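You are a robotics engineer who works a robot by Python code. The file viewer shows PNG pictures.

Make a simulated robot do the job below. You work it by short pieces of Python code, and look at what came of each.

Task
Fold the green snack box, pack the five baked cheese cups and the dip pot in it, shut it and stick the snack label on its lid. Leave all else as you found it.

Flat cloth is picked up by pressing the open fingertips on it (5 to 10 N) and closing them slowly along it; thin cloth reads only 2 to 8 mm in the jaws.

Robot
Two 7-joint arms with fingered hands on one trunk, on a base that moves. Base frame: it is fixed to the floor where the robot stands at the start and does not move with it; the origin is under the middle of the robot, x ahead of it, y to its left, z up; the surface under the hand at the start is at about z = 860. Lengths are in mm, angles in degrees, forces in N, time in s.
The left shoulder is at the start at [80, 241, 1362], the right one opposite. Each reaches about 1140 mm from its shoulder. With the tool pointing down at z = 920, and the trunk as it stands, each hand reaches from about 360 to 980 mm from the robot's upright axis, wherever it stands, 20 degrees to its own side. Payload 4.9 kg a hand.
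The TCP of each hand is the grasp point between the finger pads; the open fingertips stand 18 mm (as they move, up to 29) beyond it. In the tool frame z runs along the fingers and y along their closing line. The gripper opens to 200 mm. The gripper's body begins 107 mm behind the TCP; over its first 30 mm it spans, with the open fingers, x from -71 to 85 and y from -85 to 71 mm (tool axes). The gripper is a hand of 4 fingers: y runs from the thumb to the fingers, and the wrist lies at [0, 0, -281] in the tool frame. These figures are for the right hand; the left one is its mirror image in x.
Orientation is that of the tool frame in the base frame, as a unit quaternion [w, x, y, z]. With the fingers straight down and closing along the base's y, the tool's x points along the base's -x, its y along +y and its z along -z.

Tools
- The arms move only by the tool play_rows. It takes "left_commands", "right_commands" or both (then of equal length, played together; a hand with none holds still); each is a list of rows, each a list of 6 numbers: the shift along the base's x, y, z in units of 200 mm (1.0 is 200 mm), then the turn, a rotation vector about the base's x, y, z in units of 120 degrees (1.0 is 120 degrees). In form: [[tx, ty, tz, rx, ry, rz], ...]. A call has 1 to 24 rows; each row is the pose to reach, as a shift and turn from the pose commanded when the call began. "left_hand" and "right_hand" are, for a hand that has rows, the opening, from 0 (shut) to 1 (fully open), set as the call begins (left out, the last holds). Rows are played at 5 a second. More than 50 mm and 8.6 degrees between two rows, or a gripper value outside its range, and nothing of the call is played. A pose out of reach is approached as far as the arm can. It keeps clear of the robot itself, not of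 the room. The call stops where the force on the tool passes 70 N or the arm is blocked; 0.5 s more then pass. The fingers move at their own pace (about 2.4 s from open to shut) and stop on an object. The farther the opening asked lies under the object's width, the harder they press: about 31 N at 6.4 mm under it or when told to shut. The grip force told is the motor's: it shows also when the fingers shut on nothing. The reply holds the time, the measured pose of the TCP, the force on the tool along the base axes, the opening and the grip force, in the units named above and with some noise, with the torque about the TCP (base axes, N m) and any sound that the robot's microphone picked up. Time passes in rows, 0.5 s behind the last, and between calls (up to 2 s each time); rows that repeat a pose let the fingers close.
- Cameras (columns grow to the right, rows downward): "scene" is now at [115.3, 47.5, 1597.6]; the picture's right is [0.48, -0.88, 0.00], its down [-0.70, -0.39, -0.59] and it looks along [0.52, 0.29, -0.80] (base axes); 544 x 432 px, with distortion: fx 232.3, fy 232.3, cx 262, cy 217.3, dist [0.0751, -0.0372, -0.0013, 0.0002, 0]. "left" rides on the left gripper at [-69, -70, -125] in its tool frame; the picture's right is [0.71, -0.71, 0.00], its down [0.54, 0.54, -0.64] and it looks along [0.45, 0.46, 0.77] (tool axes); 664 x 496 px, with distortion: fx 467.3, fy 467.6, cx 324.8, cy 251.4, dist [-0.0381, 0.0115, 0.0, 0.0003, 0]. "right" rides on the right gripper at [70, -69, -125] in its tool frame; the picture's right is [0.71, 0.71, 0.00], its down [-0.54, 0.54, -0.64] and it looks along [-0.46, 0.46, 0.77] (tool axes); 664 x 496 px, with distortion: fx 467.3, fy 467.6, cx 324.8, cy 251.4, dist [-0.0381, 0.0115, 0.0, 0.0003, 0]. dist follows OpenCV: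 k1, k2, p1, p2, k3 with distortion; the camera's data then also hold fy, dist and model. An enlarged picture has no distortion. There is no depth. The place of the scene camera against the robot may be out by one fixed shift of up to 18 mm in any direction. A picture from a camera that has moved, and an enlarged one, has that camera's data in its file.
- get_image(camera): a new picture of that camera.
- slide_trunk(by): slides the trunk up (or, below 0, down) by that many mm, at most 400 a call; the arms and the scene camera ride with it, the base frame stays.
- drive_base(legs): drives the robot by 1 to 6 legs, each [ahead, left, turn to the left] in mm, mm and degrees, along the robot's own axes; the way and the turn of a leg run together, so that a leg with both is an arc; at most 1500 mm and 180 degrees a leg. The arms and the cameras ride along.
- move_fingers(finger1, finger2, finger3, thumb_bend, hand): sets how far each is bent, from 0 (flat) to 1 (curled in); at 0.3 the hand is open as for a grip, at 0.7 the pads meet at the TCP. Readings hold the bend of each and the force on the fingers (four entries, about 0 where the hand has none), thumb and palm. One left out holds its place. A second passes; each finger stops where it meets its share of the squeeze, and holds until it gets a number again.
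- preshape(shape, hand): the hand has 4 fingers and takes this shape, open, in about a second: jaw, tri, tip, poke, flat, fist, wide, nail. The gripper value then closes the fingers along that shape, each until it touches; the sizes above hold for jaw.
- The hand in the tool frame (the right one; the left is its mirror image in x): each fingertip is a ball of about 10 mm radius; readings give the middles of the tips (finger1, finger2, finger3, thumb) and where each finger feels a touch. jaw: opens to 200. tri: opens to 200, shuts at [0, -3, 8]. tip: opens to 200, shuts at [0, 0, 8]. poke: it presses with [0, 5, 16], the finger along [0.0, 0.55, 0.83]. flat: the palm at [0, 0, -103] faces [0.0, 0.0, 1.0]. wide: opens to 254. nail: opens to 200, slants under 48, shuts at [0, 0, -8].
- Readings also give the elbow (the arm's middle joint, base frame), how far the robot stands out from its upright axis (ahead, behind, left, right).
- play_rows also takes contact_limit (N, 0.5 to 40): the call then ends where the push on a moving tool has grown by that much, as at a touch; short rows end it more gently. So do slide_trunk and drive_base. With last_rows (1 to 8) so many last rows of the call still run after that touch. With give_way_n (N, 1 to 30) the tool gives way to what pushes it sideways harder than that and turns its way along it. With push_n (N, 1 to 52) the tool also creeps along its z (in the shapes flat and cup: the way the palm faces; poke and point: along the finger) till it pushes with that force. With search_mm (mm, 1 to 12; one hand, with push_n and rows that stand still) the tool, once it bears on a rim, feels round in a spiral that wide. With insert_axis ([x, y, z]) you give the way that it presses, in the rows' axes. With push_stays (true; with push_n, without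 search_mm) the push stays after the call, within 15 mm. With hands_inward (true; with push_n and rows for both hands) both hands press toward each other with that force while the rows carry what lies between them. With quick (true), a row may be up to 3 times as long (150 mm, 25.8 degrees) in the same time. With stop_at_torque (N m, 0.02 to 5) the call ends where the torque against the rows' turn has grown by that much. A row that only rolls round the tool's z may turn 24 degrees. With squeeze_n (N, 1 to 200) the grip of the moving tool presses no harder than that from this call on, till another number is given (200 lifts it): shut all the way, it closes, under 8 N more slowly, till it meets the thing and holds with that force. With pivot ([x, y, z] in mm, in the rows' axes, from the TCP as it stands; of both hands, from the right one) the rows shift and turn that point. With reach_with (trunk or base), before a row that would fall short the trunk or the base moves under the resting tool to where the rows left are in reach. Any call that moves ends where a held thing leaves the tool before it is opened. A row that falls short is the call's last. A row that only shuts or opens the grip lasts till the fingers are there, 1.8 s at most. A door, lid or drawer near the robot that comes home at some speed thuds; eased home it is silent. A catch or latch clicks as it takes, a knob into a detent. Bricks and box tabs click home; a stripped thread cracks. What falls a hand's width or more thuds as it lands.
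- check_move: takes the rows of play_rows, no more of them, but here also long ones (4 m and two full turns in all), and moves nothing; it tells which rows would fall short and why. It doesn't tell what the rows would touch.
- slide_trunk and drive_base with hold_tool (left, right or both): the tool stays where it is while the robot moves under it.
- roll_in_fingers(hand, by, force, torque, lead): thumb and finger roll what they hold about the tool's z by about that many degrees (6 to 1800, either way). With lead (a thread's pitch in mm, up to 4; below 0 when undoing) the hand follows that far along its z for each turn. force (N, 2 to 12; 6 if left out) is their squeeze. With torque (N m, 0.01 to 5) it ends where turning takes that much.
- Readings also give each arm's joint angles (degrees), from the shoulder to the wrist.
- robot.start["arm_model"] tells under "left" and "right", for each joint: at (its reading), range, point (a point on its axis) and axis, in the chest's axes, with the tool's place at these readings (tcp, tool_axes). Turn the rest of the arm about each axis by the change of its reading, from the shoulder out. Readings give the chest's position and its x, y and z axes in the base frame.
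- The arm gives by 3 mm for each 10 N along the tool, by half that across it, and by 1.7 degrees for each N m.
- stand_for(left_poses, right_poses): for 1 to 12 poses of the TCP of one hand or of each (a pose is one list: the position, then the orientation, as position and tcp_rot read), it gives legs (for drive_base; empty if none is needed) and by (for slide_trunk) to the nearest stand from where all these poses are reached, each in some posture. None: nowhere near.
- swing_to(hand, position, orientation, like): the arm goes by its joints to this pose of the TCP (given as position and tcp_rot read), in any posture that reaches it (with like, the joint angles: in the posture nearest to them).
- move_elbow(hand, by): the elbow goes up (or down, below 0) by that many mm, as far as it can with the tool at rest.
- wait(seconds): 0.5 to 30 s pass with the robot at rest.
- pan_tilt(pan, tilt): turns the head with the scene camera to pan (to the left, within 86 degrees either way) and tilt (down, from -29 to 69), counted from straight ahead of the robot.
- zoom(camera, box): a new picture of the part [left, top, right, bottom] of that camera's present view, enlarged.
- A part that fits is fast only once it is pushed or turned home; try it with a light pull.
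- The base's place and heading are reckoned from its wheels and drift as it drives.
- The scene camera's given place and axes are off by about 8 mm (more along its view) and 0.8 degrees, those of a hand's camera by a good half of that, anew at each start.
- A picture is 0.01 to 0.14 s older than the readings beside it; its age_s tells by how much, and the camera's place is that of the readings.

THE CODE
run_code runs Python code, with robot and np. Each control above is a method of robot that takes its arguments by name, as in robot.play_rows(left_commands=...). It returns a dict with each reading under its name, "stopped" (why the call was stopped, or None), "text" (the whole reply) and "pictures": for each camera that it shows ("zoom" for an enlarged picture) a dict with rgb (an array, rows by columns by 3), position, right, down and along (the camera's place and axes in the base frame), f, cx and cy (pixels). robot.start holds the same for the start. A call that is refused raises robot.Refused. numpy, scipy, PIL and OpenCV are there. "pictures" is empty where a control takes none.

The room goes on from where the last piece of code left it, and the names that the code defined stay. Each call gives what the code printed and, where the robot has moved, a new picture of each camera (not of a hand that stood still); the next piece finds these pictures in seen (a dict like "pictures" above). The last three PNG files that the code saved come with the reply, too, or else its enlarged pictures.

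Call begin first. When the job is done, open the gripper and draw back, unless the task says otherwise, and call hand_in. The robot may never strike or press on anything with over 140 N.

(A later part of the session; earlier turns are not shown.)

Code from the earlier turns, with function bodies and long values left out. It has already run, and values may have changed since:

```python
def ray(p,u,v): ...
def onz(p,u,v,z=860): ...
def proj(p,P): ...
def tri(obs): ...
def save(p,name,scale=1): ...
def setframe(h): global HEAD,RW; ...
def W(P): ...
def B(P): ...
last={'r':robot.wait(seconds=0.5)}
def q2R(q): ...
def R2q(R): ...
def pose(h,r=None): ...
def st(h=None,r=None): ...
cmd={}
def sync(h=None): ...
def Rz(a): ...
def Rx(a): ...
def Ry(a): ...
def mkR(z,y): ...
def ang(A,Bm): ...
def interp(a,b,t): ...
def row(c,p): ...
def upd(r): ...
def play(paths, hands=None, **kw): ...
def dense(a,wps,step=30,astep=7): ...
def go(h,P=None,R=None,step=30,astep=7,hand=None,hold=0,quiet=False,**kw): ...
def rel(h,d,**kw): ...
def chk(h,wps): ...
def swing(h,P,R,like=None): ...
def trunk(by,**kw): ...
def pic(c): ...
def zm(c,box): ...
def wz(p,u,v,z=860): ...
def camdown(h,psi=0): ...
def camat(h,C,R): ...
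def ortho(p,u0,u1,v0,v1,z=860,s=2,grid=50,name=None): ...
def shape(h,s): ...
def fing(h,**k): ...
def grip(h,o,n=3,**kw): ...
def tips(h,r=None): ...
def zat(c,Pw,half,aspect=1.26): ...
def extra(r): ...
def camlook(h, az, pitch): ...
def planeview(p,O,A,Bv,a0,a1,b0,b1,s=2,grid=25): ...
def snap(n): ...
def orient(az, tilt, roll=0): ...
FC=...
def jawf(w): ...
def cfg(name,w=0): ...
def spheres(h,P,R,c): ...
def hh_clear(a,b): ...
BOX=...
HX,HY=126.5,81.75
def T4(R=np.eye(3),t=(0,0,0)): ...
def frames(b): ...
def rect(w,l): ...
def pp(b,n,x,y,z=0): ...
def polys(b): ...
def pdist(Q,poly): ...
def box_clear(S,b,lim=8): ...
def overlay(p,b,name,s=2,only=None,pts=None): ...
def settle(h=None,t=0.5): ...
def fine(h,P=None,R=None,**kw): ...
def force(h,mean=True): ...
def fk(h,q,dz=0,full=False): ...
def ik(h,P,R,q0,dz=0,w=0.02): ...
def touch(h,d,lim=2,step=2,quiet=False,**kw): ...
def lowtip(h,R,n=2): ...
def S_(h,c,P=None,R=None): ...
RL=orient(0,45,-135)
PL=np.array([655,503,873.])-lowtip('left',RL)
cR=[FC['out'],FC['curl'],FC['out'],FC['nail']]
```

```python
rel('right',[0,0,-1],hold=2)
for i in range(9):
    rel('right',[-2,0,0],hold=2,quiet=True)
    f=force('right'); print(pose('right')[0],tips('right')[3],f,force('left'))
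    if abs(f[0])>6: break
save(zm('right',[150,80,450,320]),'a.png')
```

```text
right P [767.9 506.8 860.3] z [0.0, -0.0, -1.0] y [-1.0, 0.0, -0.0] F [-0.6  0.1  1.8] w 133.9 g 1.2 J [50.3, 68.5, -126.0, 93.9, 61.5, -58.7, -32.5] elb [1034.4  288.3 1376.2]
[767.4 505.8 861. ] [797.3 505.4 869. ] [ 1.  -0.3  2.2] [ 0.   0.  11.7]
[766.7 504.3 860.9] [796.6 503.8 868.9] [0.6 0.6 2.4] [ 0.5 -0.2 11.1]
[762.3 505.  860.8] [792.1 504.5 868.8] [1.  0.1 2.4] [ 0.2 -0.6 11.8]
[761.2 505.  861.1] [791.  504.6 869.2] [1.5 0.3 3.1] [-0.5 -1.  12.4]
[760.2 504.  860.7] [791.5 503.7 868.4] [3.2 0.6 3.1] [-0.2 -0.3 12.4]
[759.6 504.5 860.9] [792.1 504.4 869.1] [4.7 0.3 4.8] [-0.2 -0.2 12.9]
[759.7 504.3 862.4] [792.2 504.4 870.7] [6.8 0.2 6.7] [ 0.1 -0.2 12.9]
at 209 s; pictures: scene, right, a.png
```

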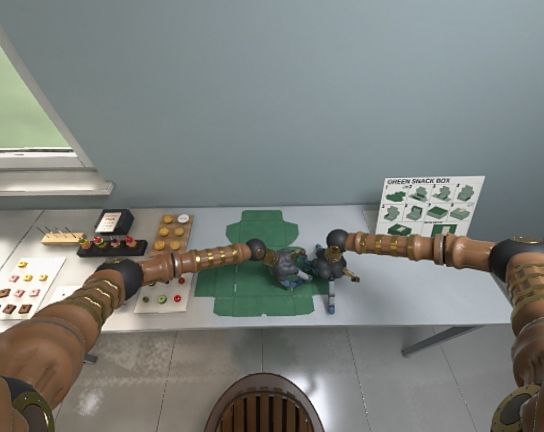

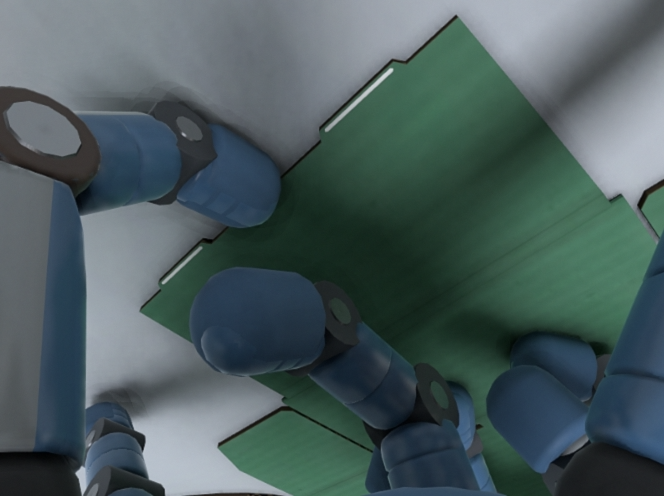

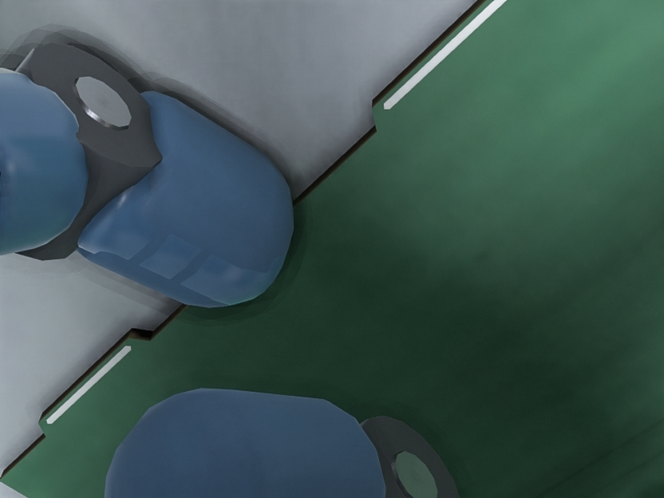

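```python
for i in range(7):
    rel('right',[-0.3,0,2],hold=2,quiet=True)
    f=force('right'); print(pose('right')[0],tips('right')[3],f,force('left'))
save(zm('right',[150,80,450,320]),'a.png')
```

```text
[757.3 506.2 862.5] [789.8 506.1 869.8] [6.2 0.  3.5] [ 0.7 -0.6 12.6]
[756.5 505.1 863. ] [790.4 504.8 870.3] [ 6.2 -0.9  1.6] [-0.3  0.1 12.3]
[756.4 505.5 865.4] [790.3 505.1 872.7] [ 4.8 -0.3  0.1] [ 0.3  0.3 11.9]
[756.7 504.6 866.5] [790.6 504.3 873.8] [ 4.9  0.9 -0.2] [-0.7 -0.  11.6]
[756.  503.8 868. ] [789.9 503.4 875.3] [ 4.8 -0.7 -0. ] [-0.4 -0.2 11. ]
[755.4 504.3 871.6] [789.4 504.  878.9] [5.6 0.2 0.2] [-1.5  0.3 11.5]
[756.2 504.8 873.8] [790.2 504.4 881. ] [ 4.   1.  -0.3] [-0.5 -0.4 10.8]
at 214 s; pictures: scene, right, a.png
```

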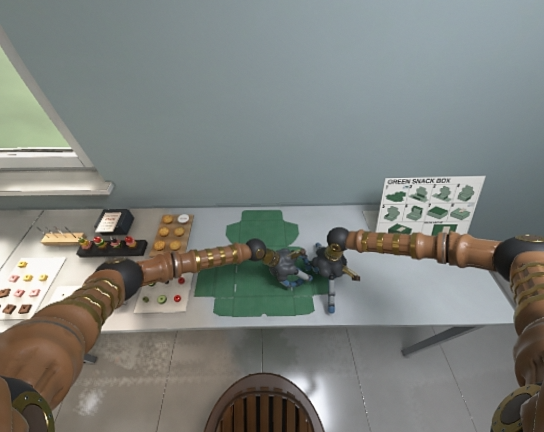

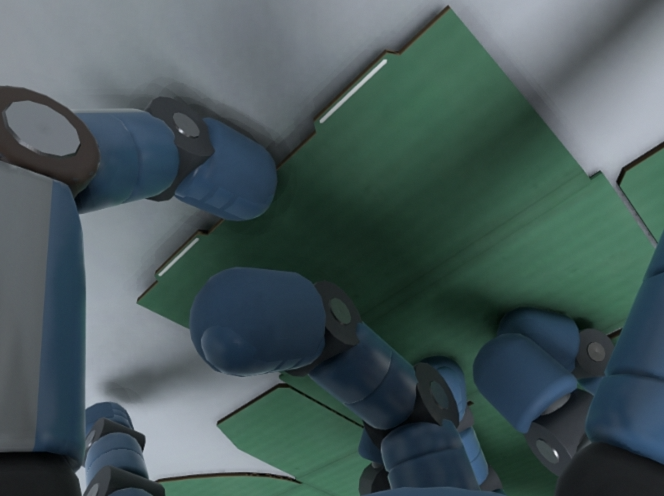

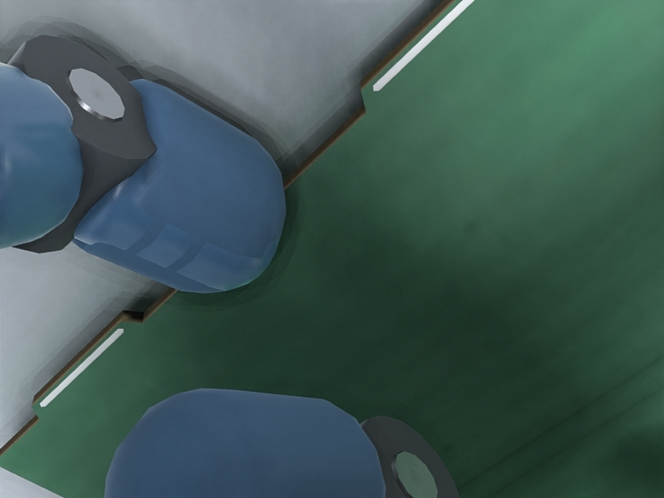

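```python
R=cmd['right'][1]; P0=cmd['right'][0].copy(); tip0=np.array([790.2,504.4,881.]); off=P0-tip0
print(off)
SL=spheres('left',*pose('left'),cfg('jaw',40))
hinge=np.array([705,504.4,862])
for a in (13,20,30,40,50):
    t=hinge+86*np.array([np.cos(np.radians(a)),0,np.sin(np.radians(a))])
    print(a,t,hh_clear(SL,spheres('right',t+[-34,0,-7],R,cR)))
path=[]
for a in np.arange(15,36,2.):
    t=hinge+87*np.array([np.cos(np.radians(a)),0,np.sin(np.radians(a))]); path.append((t+off,R))
r=play({'right':path+[path[-1]]*2}); print(tips('right')[3],force('right'),force('left'))
save(zat('scene',[730,505,880],35),'a.png')
```

```text
[-37.1   1.6  -5.7]
13 [788.8 504.4 881.3] (np.float64(14.9), 'thd', 'f2p')
20 [785.8 504.4 891.4] (np.float64(18.3), 'thd', 'f2p')
30 [779.5 504.4 905. ] (np.float64(20.7), 'cam', 'palm')
40 [770.9 504.4 917.3] (np.float64(6.6), 'cam', 'palm')
50 [760.3 504.4 927.9] (np.float64(-7.9), 'cam', 'palm')
[779.5 504.7 910.4] [8.4 0.5 2.6] [-1.8 -1.1 12.4]
at 216 s; pictures: scene, right, a.png
```

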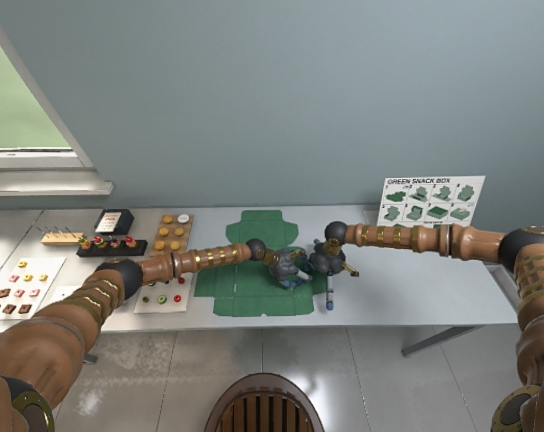

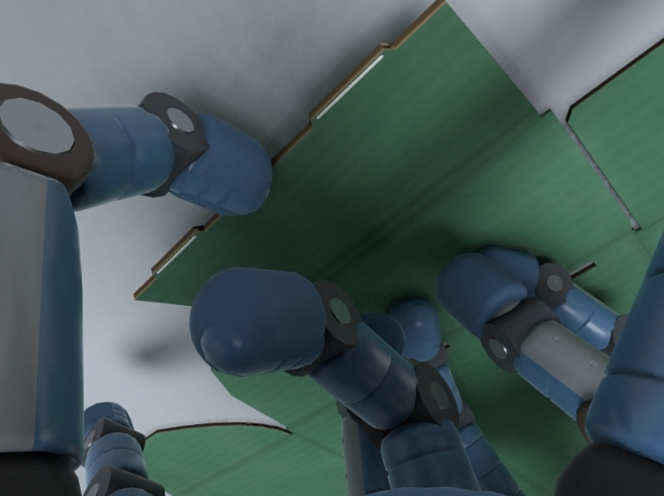

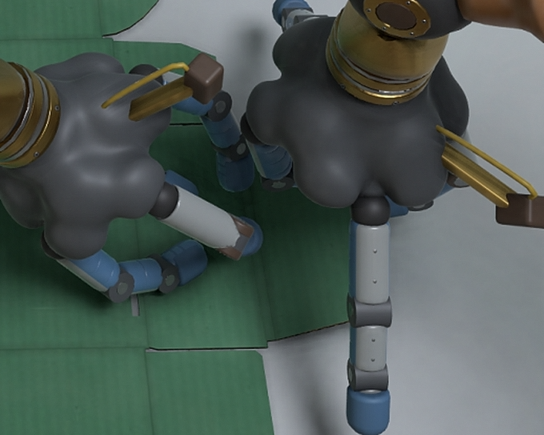

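```python
p1=pic('right'); 
rel('right',[14,0,-2],step=2,hold=1); print(force('right'))
rel('right',[40,0,25],hold=3)
p2=pic('right')
b=dict(BOX); b['c']=np.array([498.5,503.5]); 
b['ar']=10;b['ir']=10; overlay(p2,b,'a.png',s=1.5)
```

```text
right P [753.  506.3 902.3] z [0.0, -0.0, -1.0] y [-1.0, -0.0, -0.0] F [-0.8 -0.3  0.3] w 134.1 g 0.1 J [50.4, 71.2, -123.9, 99.3, 62.7, -62.0, -29.8] elb [1040.3  293.2 1393.2]
[-0.8 -0.3  0.3]
right P [792.1 506.4 927.7] z [0.0, -0.0, -1.0] y [-1.0, -0.0, -0.0] F [ 0.2 -0.5 -0.5] w 134.1 g 0.1 J [54.2, 74.7, -123.9, 101.5, 65.3, -61.7, -33.1] elb [1066.2  275.5 1424.1]
at 220 s; pictures: scene, right, a.png
```

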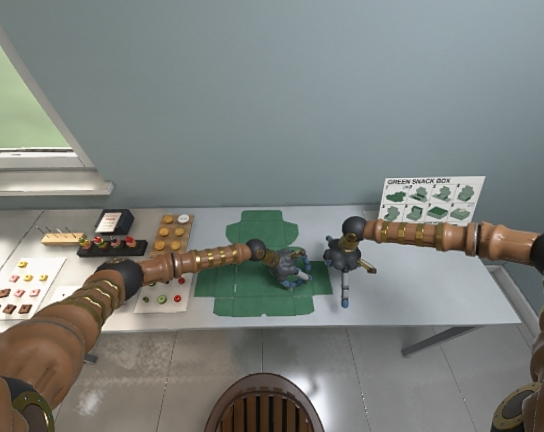

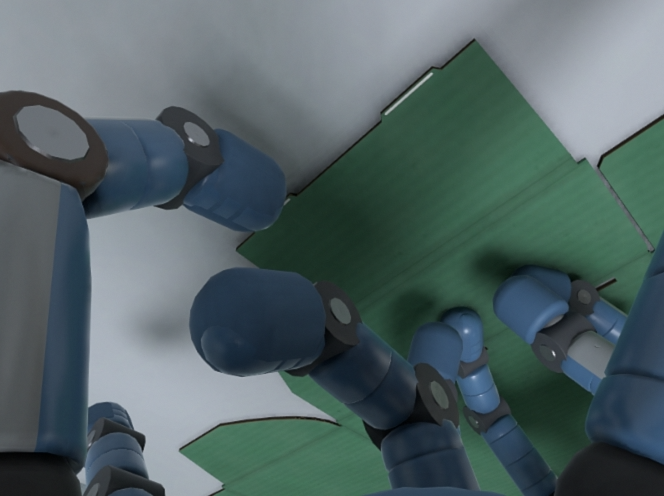

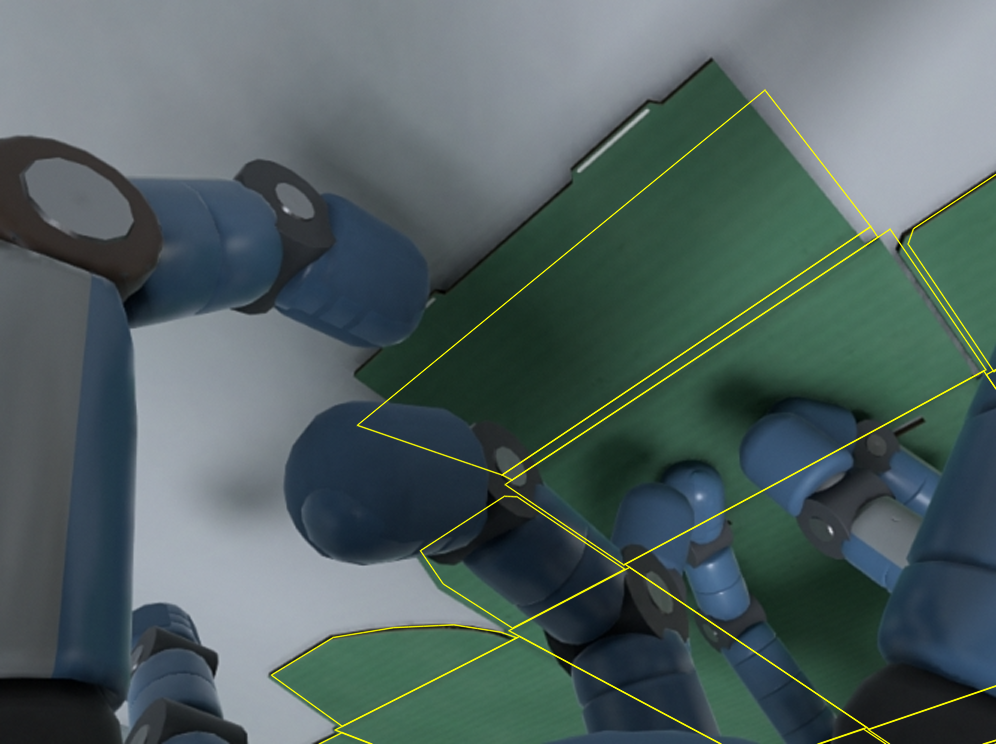

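```python
for z in (863,866,870): print(z,wz(p2,474,40,z),wz(p2,238,249,z),wz(p2,584,159,z))
def onplane(p,u,v,axis,val):
    o,r=ray(p,u,v);o=W(o);r=r@RW;return o+r*(val-o[axis])/r[axis]
print(onplane(p1,444,1,1,428),onplane(p1,135,298,1,579))
```

```text
863 [785.  432.6 863. ] [784.1 581.  863. ] [704.9 425.7 863. ]
866 [786.3 432.7 866. ] [785.4 578.8 866. ] [707.4 425.9 866. ]
870 [787.9 432.8 870. ] [787.  575.7 870. ] [710.7 426.1 870. ]
[699.7 428.  650.8] [774.5 579.  903.8]
at 220 s; pictures: none, as the robot has not moved
```

```python
BOX['c']=np.array([498.,505.])
sync('left'); rel('left',[0,0,25],quiet=True)
rel('right',[60,-40,120],quiet=True); shape('right','jaw'); settle(t=1); shape('right','poke'); settle(t=1)
print(last['r']['right_fingertips'])
TIP=np.array([0,0,8.])
def tp(t,R): return np.array(t,float)-R@TIP
RR=orient(105,30,0)
RL=orient(0,45,-135)
PL=np.array([450,545,873.])-lowtip('left',RL)
SL=spheres('left',PL,RL,cfg('jaw',40))
hv=BOX['c'][1]-HY
for ph,r_ in ((6,84),(45,84),(90,82),(110,70),(125,65),(135,62)):
    t=np.array([560,hv-r_*np.cos(np.radians(ph)),861.5+r_*np.sin(np.radians(ph))])
    b=dict(BOX,front=ph+(10 if ph>100 else 0)); SR=spheres('right',tp(t,RR),RR,cfg('poke'))
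    print(ph,t,hh_clear(SL,SR),box_clear(SR,b),box_clear(SL,b))
print(chk('right',[(tp([560,330,1000],RR),RR),(tp([560,330,870],RR),RR),(tp([560,470,905],RR),RR)]))
print(chk('left',[(PL+[0,0,30],RL),(PL,RL)]))
```

```text
[[34.1, 0.4, -37.4], [0.9, 34.4, -39.1], [-33.5, 0.5, -38.9], [0.4, 0.5, 7.8]]
6 [560.  339.7 870.3] (np.float64(126.6), 'thp', 'f2p') {'front': (-5.5, 'thd'), 'table': (-0.7, 'thd')} {'base': (-1.0, 'f2d'), 'table': (2.0, 'f2d')}
45 [560.  363.9 920.9] (np.float64(121.5), 'thp', 'f2m') {'front': (-5.5, 'thd')} {'base': (-1.0, 'f2d'), 'table': (2.0, 'f2d')}
90 [560.  423.2 943.5] (np.float64(95.0), 'thp', 'f2m') {'front': (-7.5, 'thd')} {'base': (-1.0, 'f2d'), 'table': (2.0, 'f2d')}
110 [560.  447.2 927.3] (np.float64(80.4), 'thp', 'f1m') {'front': (-0.3, 'thd')} {'base': (-1.0, 'f2d'), 'table': (2.0, 'f2d')}
125 [560.  460.5 914.7] (np.float64(70.0), 'thp', 'f1m') {'front': (-1.2, 'thd')} {'base': (-1.0, 'f2d'), 'table': (2.0, 'f2d')}
135 [560.  467.1 905.3] (np.float64(65.8), 'thp', 'f1m') {'front': (-1.7, 'thd')} {'base': (-1.0, 'f2d'), 'front': (2.7, 'f3p'), 'efl': (7.2, 'f3p'), 'table': (2.0, 'f2d')}
every row is in reach
right fingertips at the last pose, as now bent (base frame): [[685.0, -80.0, 943.0], [729.0, -73.0, 961.0], [743.0, -116.0, 944.0], [726.0, -78.0, 903.0]]
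every row is in reach
left fingertips at the last pose, as now bent (base frame): [[741.0, 46.0, 898.0], [721.0, 67.0, 867.0], [690.0, 38.0, 868.0], [711.0, 17.0, 897.0]]
at 227 s; pictures: scene, right, left
```

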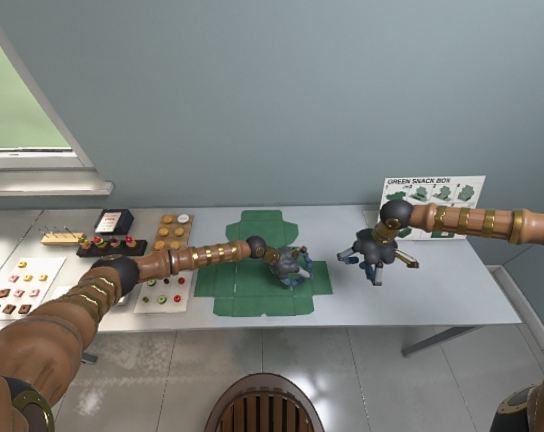

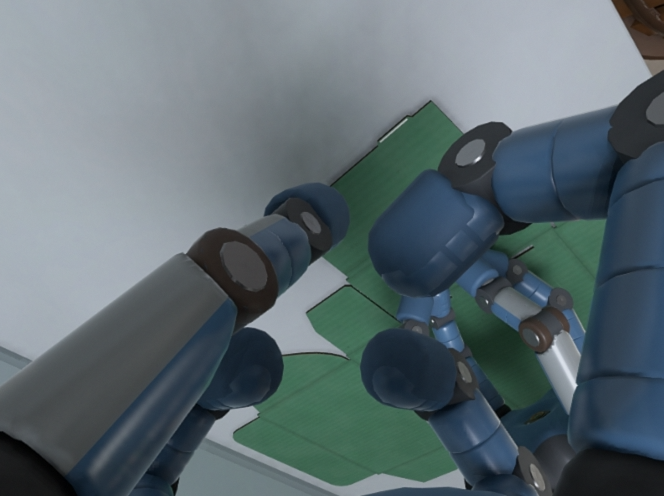

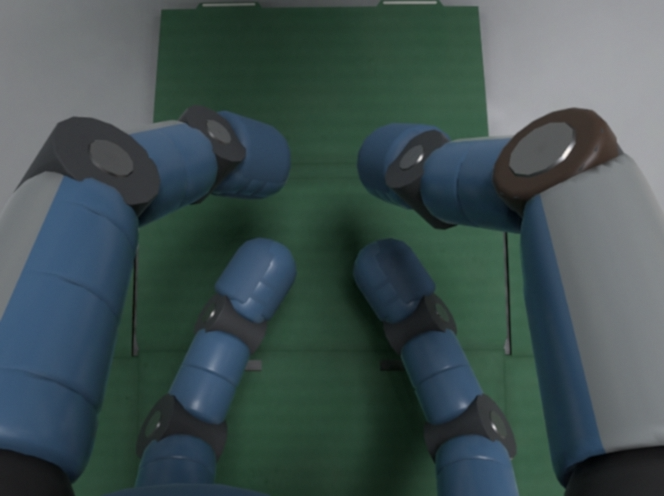

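```python
def pin(h,Pw,R,n=15,o=None,ntip=2,up=25):
    P=np.array(Pw,float)-lowtip(h,R,ntip)
    go(h,P+[0,0,up],R,quiet=True); fine(h,P+[0,0,5],quiet=True)
    touch(h,[0,0,-12],lim=3,step=1.5,quiet=True)
    r=play({h:[cmd[h]]*8},None,push_n=n,push_stays=True,insert_axis=[0,0,-1]); print('pinned',tips(h)[np.argsort(tips(h)[:,2])[:ntip]].round(1).tolist(),force(h))
pin('left',[490,541,874],RL,n=16)
go('right',tp([560,326,1000],RR),RR,quiet=True); go('right',tp([560,326,900],RR),quiet=True); fine('right',tp([560,326,876],RR))
touch('right',[0,0,-12],lim=1.5,step=1)
rel('right',[0,0,0.5],quiet=True)
touch('right',[0,22,0],lim=6,step=1.5)
save(zm('right',[150,80,450,320]),'a.png')
```

```text
>> stopped in row 7 (left hand): the force on the tool changed by as much as was asked; the commanded pose now lies on the row's line, as far along as the tool got
pinned [[491.9, 519.7, 874.4], [492.4, 561.6, 874.9]] [-2.7 -0.7 13.6]
  >> right hand out of reach, approached as far as the arm can: row 1 (row 1: joint 3 at its end (1 is at the shoulder); short by 7.0 mm and 0.0 degrees)
right P [559.9 322.2 891.6] z [-0.13, 0.48, -0.87] y [-0.22, 0.84, 0.5] F [-0.   0.1  0.8] w 0.1 g 0.0 J [49.5, 53.8, -147.0, 123.2, -4.2, -75.9, 93.7] elb [ 986.6  240.3 1270.1]
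  >> right hand out of reach, approached as far as the arm can: row 9 (row 9: joint 3 at its end (1 is at the shoulder); short by 4.0 mm and 0.0 degrees)
  !! off right 13.4 0.2
right stop True P [559.1 324.3 883.8] F [-0.3 -0.4  0. ] 
 tips [[530.9, 297.7, 916.4], [555.6, 334.0, 934.9], [596.4, 314.6, 917.7], [557.6, 328.3, 877.3]] [0.0, 0.0, 0.1, 0.0, 0.0, 0.0]
right stop False P [557.8 346.9 884.2] F [-0.1 -0.1 -0.1] 
 tips [[529.6, 320.3, 916.8], [554.3, 356.6, 935.3], [595.1, 337.2, 918.1], [556.3, 350.9, 877.7]] [0.0, 0.0, 0.1, 0.1, 0.1, 0.0]
at 248 s; pictures: scene, right, left, a.png
```

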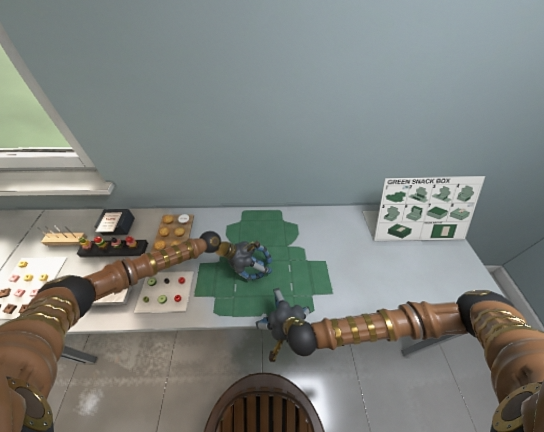

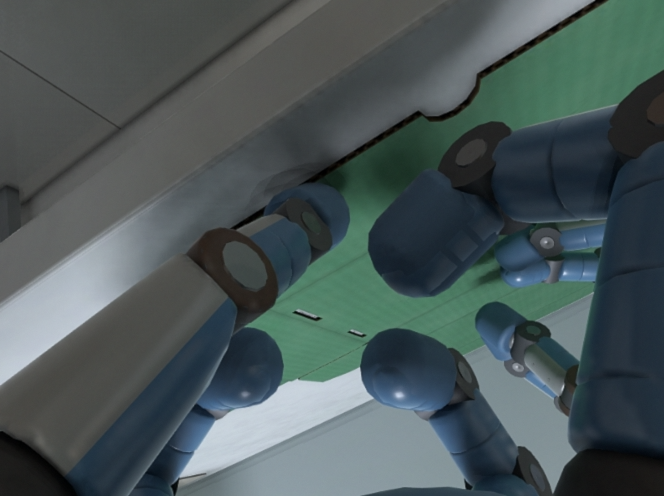

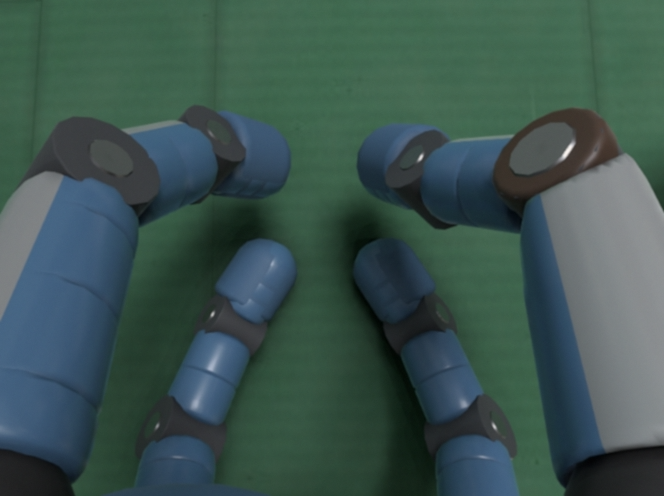

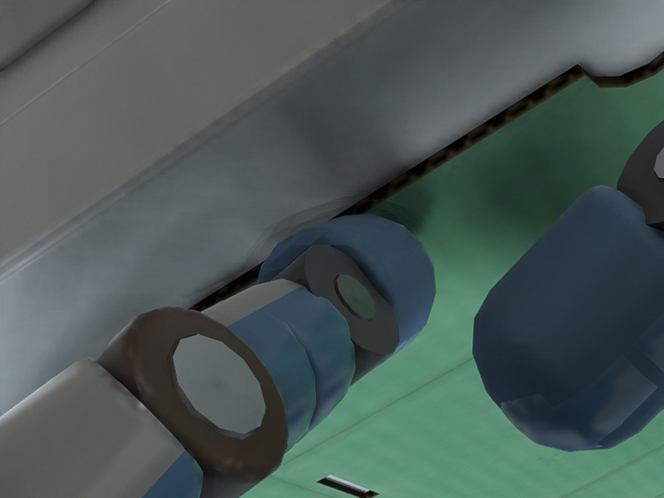

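```python
sync('right'); rel('right',[0,-22,10],quiet=True)
r=upd(robot.move_elbow(hand='right',by=-90)); extra(r); st('right'); settle(); sync('right')
print(chk('right',[(tp([560,326,868],RR),RR),(tp([560,345,868],RR),RR),(tp([560,422,945],RR),RR),(tp([560,470,905],RR),RR)]))
```

```text
>> right hand out of reach, approached as far as the arm can: row 1
right P [558.5 324.7 893.4] z [-0.13, 0.48, -0.87] y [-0.23, 0.84, 0.5] F [-0.3  0.4 -0.3] w 0.1 g 0.0 J [58.5, 49.1, -146.7, 123.4, -5.5, -75.3, 83.9] elb [ 996.2  185.3 1242.5]
right hand would fall short: row 1 (row 1: joint 3 at its end (1 is at the shoulder); short by 11.0 mm and 0.0 degrees; another posture of the arm reaches the last pose; with reach_with the robot looks for a place from which the rows are in reach)
right fingertips at the last pose, as now bent (base frame): [[686.0, -80.0, 945.0], [730.0, -73.0, 963.0], [744.0, -116.0, 946.0], [727.0, -78.0, 906.0]]
at 250 s; pictures: scene, right
```

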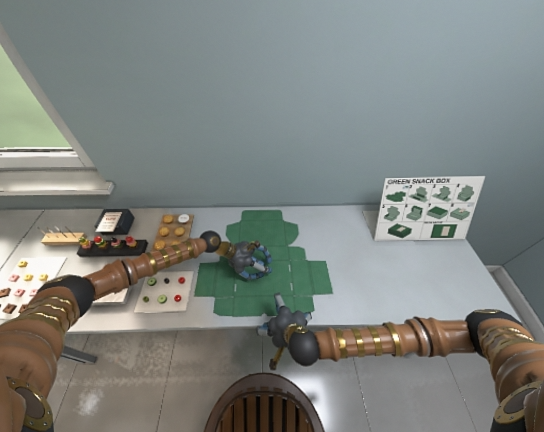

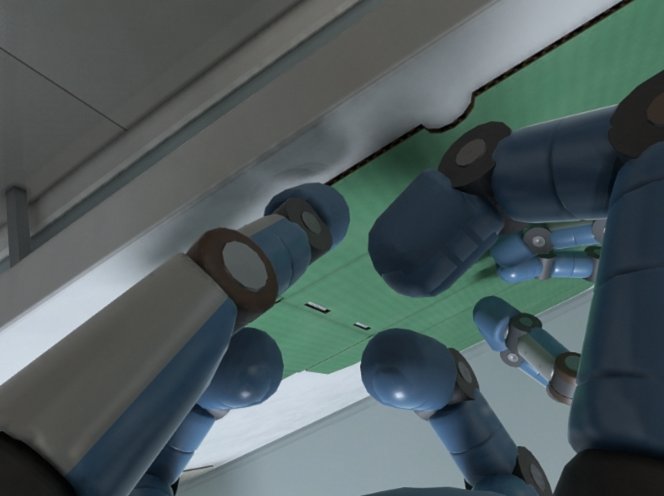

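```python
sync(); rel('left',[0,0,35],quiet=True); rel('right',[0,0,35],quiet=True)
trunk(-130,hold_tool='both'); settle(); sync(); st()
print(chk('right',[(tp([560,326,868],RR),RR),(tp([560,345,868],RR),RR),(tp([560,422,945],RR),RR),(tp([560,470,905],RR),RR)]))
pin('left',[490,541,874],RL,n=16)
go('right',tp([560,326,900],RR),RR,quiet=True); fine('right',tp([560,326,876],RR))
if touch('right',[0,0,-12],lim=1.5,step=1):
    rel('right',[0,0,0.5],quiet=True)
    touch('right',[0,22,0],lim=6,step=1.5)
save(zm('right',[150,80,450,320]),'a.png')
```

```text
left P [501.  540.  924.6] z [0.71, -0.0, -0.7] y [-0.49, 0.71, -0.5] F [-0.6  0.3 -0.8] w 40.2 g 0.1 J [52.5, 62.3, -108.2, 102.3, 91.0, -44.1, 87.0] elb [ -25.5  295.5 1214.1]
right P [559.2 324.5 928.3] z [-0.13, 0.48, -0.87] y [-0.22, 0.84, 0.5] F [ 0.  -0.6 -0.6] w 0.1 g 0.0 J [58.0, 52.2, -135.4, 144.0, 4.4, -93.6, 77.3] elb [1010.1  203.3 1135.3]
every row is in reach
right fingertips at the last pose, as now bent (base frame): [[686.0, -81.0, 945.0], [730.0, -73.0, 963.0], [744.0, -116.0, 946.0], [727.0, -78.0, 905.0]]
  >> stopped in row 7 (left hand): the force on the tool changed by as much as was asked; the commanded pose now lies on the row's line, as far along as the tool got
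pinned [[491.5, 519.8, 873.5], [491.5, 560.4, 873.9]] [-1.9 -0.3 14.2]
right P [561.7 320.2 884.5] z [-0.12, 0.48, -0.87] y [-0.23, 0.84, 0.5] F [-0.1 -0.  -0.9] w 0.1 g 0.0 J [58.9, 52.0, -140.1, 139.1, 0.9, -88.7, 78.9] elb [1013.7  195.3 1132.4]
  >> stopped in row 9 (right hand): the force on the tool changed by as much as was asked; the commanded pose now lies on the row's line, as far along as the tool got
right stop True P [562.  320.3 876.7] F [-0.4 -0.2  1.1] 
 tips [[533.7, 293.8, 909.2], [558.2, 330.0, 927.7], [599.1, 310.7, 910.8], [560.9, 325.3, 870.4]] [0.0, 0.0, 0.0, 0.1, 1.0, 0.1]
  >> stopped in row 14 (right hand): the force on the tool changed by as much as was asked; the commanded pose now lies on the row's line, as far along as the tool got
right stop True P [562.7 336.3 878. ] F [ 0.5 -1.1  0.5] 
 tips [[534.3, 309.8, 910.5], [558.8, 346.1, 929.0], [599.8, 326.8, 912.2], [561.1, 340.3, 870.7]] [0.0, 0.0, 0.0, 0.0, 2.6, 0.0]
at 271 s; pictures: scene, right, a.png
```

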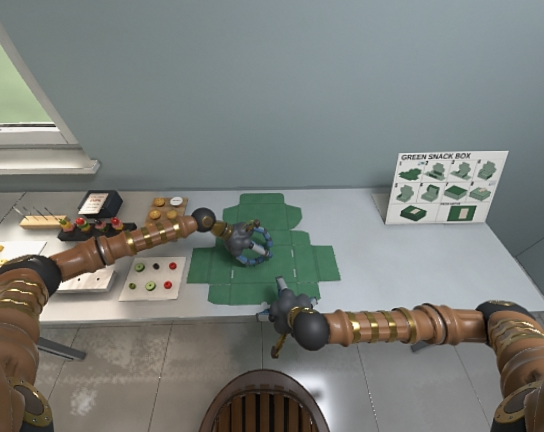

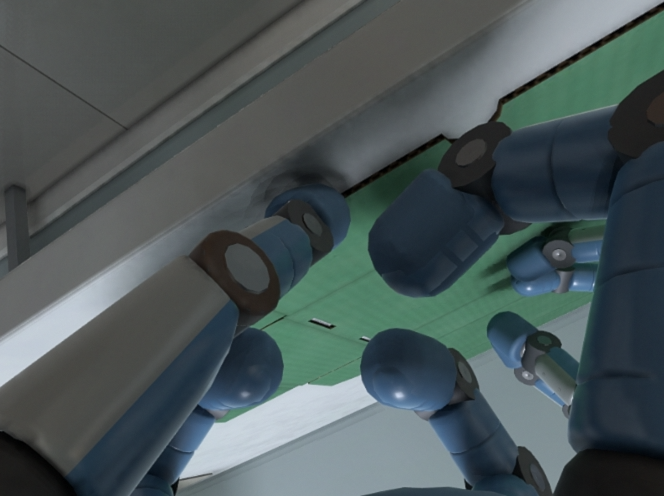

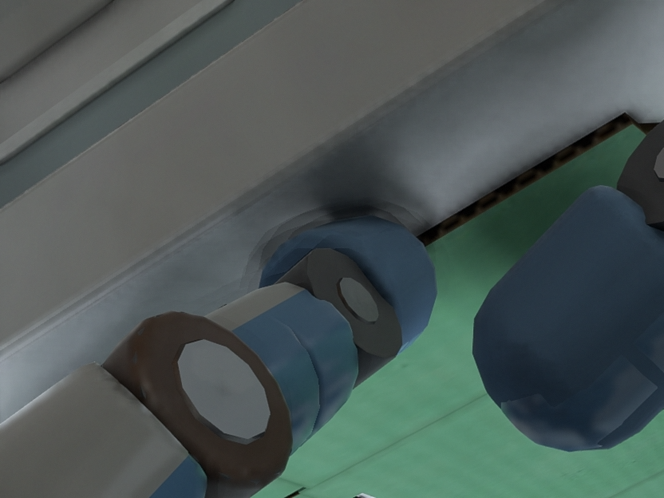

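```python
def tipc(h): return cmd[h][0]+cmd[h][1]@TIP
rel('right',[0,4,-0.5],step=2,hold=2,quiet=True); print(tips('right')[3],force('right'))
for i in range(6):
    rel('right',[0,0.3+0.2*i,3],hold=2,quiet=True); print(tipc('right'),tips('right')[3],force('right'),force('left'))
save(zm('right',[150,80,450,320]),'a.png')
```

```text
[561.9 340.  870.6] [ 1.  -8.2  4.2]
[561.7 344.5 873.6] [560.4 341.9 872.4] [ 0.3 -6.6  0.1] [-0.1  0.3 15.5]
[561.7 345.  876.6] [560.3 341.6 874.4] [ 2.1 -7.8 -0.9] [-0.6  1.2 15.6]
[561.7 345.7 879.6] [560.3 347.8 880.1] [0.4 0.2 0.1] [-0.7  1.1 15.1]
[561.7 346.6 882.6] [561.  347.6 882.6] [ 0.1 -0.1 -0.2] [-0.9  1.2 15.1]
[561.7 347.7 885.6] [562.1 348.2 885.9] [-0.4  0.1  0. ] [-1.4  0.1 15.9]
[561.7 349.  888.6] [560.8 349.9 889. ] [ 0.2  0.2 -0.1] [-1.5  0.3 16.5]
at 278 s; pictures: scene, right, a.png
```

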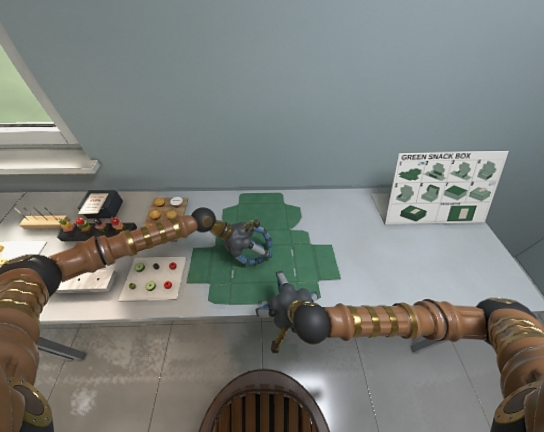

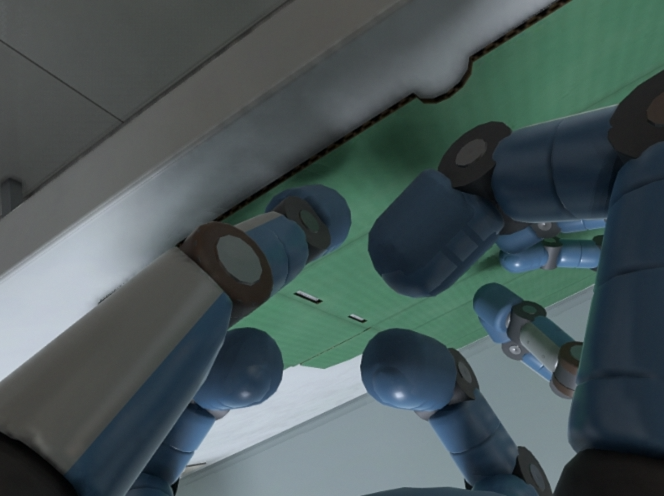

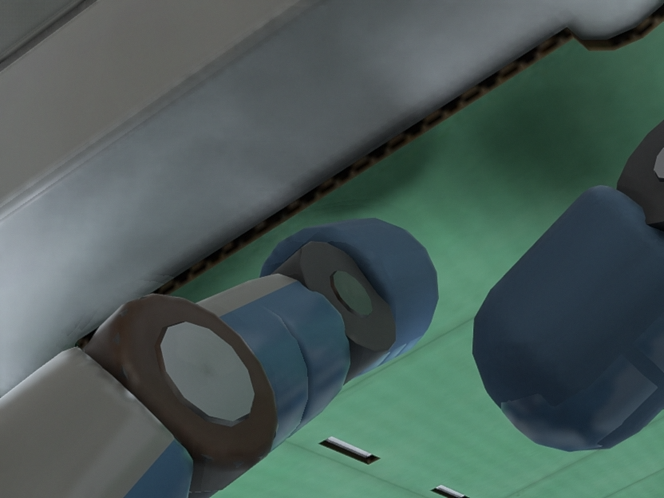

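```python
RA=orient(120,30,15)
R1=Rx(-25)@RA; R2=Rx(15)@RA
u=590
for R in (R1,R2):
    S=spheres('right',tp([u,341,870.5],R),R,cfg('poke')); print(R[:,2].round(2).tolist(),box_clear(S,BOX,15),hh_clear(S,S_('left',cfg('jaw',40))))
print(chk('right',[(tp([u,326,885],R1),R1),(tp([u,326,868],R1),R1),(tp([u,343,868],R1),R1),(tp([u,343,868],R2),R2),(tp([u,370,920],R2),R2),(tp([u,422,945],RA),RA),(tp([u,470,905],RA),RA)]))
```

```text
[-0.25, 0.03, -0.97] {'front': (-2.1, 'thd'), 'table': (-0.5, 'thd')} (np.float64(92.0), 'f2p', 'thm')
[-0.25, 0.64, -0.72] {'front': (-2.1, 'thd'), 'table': (-0.5, 'thd')} (np.float64(141.0), 'f2p', 'thp')
right hand would fall short: row 4, 5 (row 4: joint 3 at its end (1 is at the shoulder); short by 1.0 mm and 7.0 degrees; another posture of the arm reaches the last pose; with reach_with the robot looks for a place from which the rows are in reach)
right fingertips at the last pose, as now bent (base frame): [[711.0, -104.0, 949.0], [757.0, -96.0, 962.0], [770.0, -137.0, 941.0], [747.0, -98.0, 904.0]]
at 278 s; pictures: scene
```

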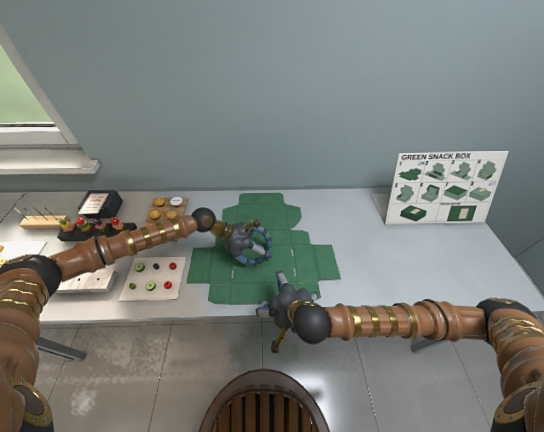

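```python
R1=Rx(-35)@RA; R2=Rx(5)@RA
for R in (R1,R2):
    S=spheres('right',tp([u,341,870.5],R),R,cfg('poke')); print(R[:,2].round(2).tolist(),box_clear(S,BOX,15),hh_clear(S,S_('left',cfg('jaw',40))))
t=chk('right',[(tp([u,326,885],R1),R1),(tp([u,326,868],R1),R1),(tp([u,343,868],R1),R1),(tp([u,343,868],R2),R2),(tp([u,370,920],R2),R2),(tp([u,422,945],RA),RA),(tp([u,470,905],RA),RA)]); print(t)
def tipgo(h,t,R=None,step=30,astep=7,hold=0,off=TIP,quiet=True,**kw):
    R=cmd[h][1] if R is None else R
    a=(cmd[h][0]+cmd[h][1]@off,cmd[h][1])
    d=[(p-r@off,r) for p,r in dense(a,[(np.array(t,float),R)],step,astep)]; d+=[d[-1]]*hold
    r=play({h:d},None,**kw)
    if not quiet: print(tips(h)[3],force(h))
    return r
if t.startswith('every'):
    tipgo('right',[u,326,890],R1); fine('right',tp([u,326,876],R1))
    if touch('right',[0,0,-12],lim=1.5,step=1):
        rel('right',[0,0,0.5],quiet=True)
        touch('right',[0,22,0],lim=6,step=1.5)
        rel('right',[0,3.5,0],step=2,hold=2,quiet=True); print(tips('right')[3],force('right'))
        t0=tipc('right')
        for k in range(1,5):
            tipgo('right',t0+[0,-0.5*k,0.4*k],Rx(-35+10*k)@RA,astep=2.5,hold=2,quiet=False)
save(zm('right',[150,80,450,320]),'a.png')
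```

```text
[-0.25, -0.14, -0.96] {'front': (-2.1, 'thd'), 'table': (-0.5, 'thd')} (np.float64(83.6), 'f2p', 'thd')
[-0.25, 0.51, -0.82] {'front': (-2.1, 'thd'), 'table': (-0.5, 'thd')} (np.float64(125.4), 'f2p', 'thp')
every row is in reach
right fingertips at the last pose, as now bent (base frame): [[711.0, -104.0, 949.0], [757.0, -96.0, 962.0], [770.0, -137.0, 941.0], [747.0, -98.0, 904.0]]
right P [592.6 326.4 885.5] z [-0.25, -0.14, -0.96] y [-0.19, 0.98, -0.09] F [-0.1 -0.3 -0.3] w 0.1 g 0.1 J [63.0, 55.5, -117.4, 127.1, 59.5, -81.3, 59.0] elb [1040.7  193.5 1168.2]
  >> stopped in row 6 (right hand): the force on the tool changed by as much as was asked; the commanded pose now lies on the row's line, as far along as the tool got
right stop True P [593.3 327.8 879.4] F [0.  0.4 1.3] 
 tips [[570.2, 327.8, 924.4], [595.5, 366.7, 914.0], [634.7, 339.2, 907.6], [590.6, 327.7, 871.4]] [0.1, 0.0, 0.0, 0.0, 1.4, 0.0]
right stop False P [594.4 348.4 879.7] F [-0.3 -0.5  1.1] 
 tips [[571.3, 348.4, 924.7], [596.6, 387.3, 914.3], [635.8, 359.8, 907.9], [592.0, 347.0, 872.0]] [0.1, 0.1, 0.0, 0.0, 1.3, 0.1]
[590.2 349.9 872.8] [ 0.6 -1.   0.8]
[590.8 348.9 872.6] [-0.3 -1.8  0.7]
[592.1 347.1 873.7] [ 0.8 -4.7  0. ]
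[591.1 347.3 873.7] [ 1.2 -5.  -0.5]
[590.4 345.4 872.6] [-0.  -4.9 -0.3]
at 296 s; pictures: scene, right, a.png
```

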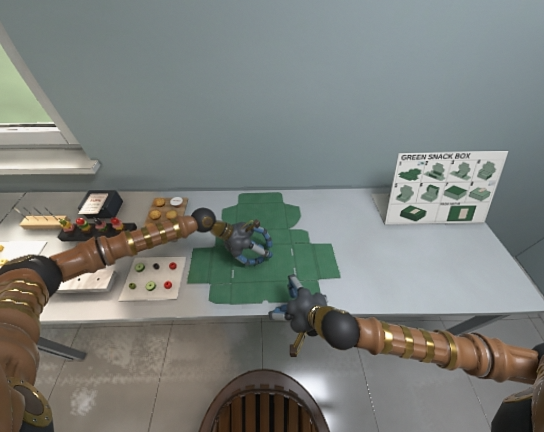

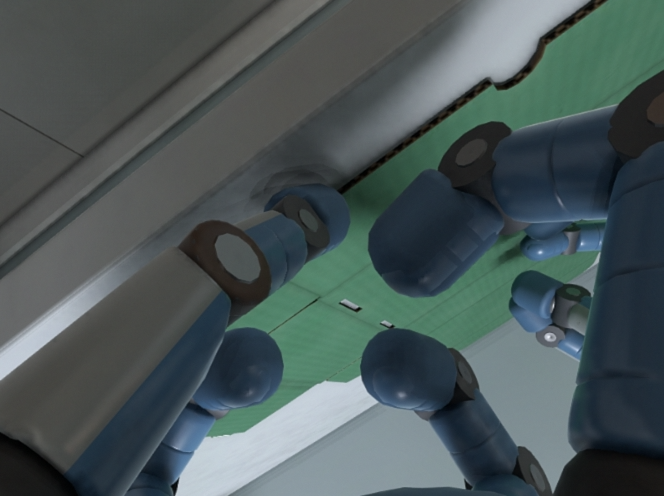

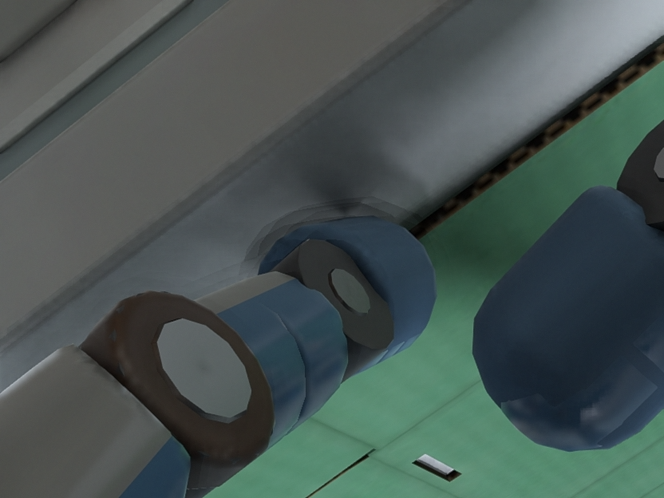

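```python
ps=zm('scene',[175,180,345,315]); im=ortho(ps,180,820,290,930,z=863,s=1.6,name='a.png')
overlay(seen['right'],BOX,'b.png',s=1.5)
```

```text
at 296 s; pictures: a.png, b.png
```

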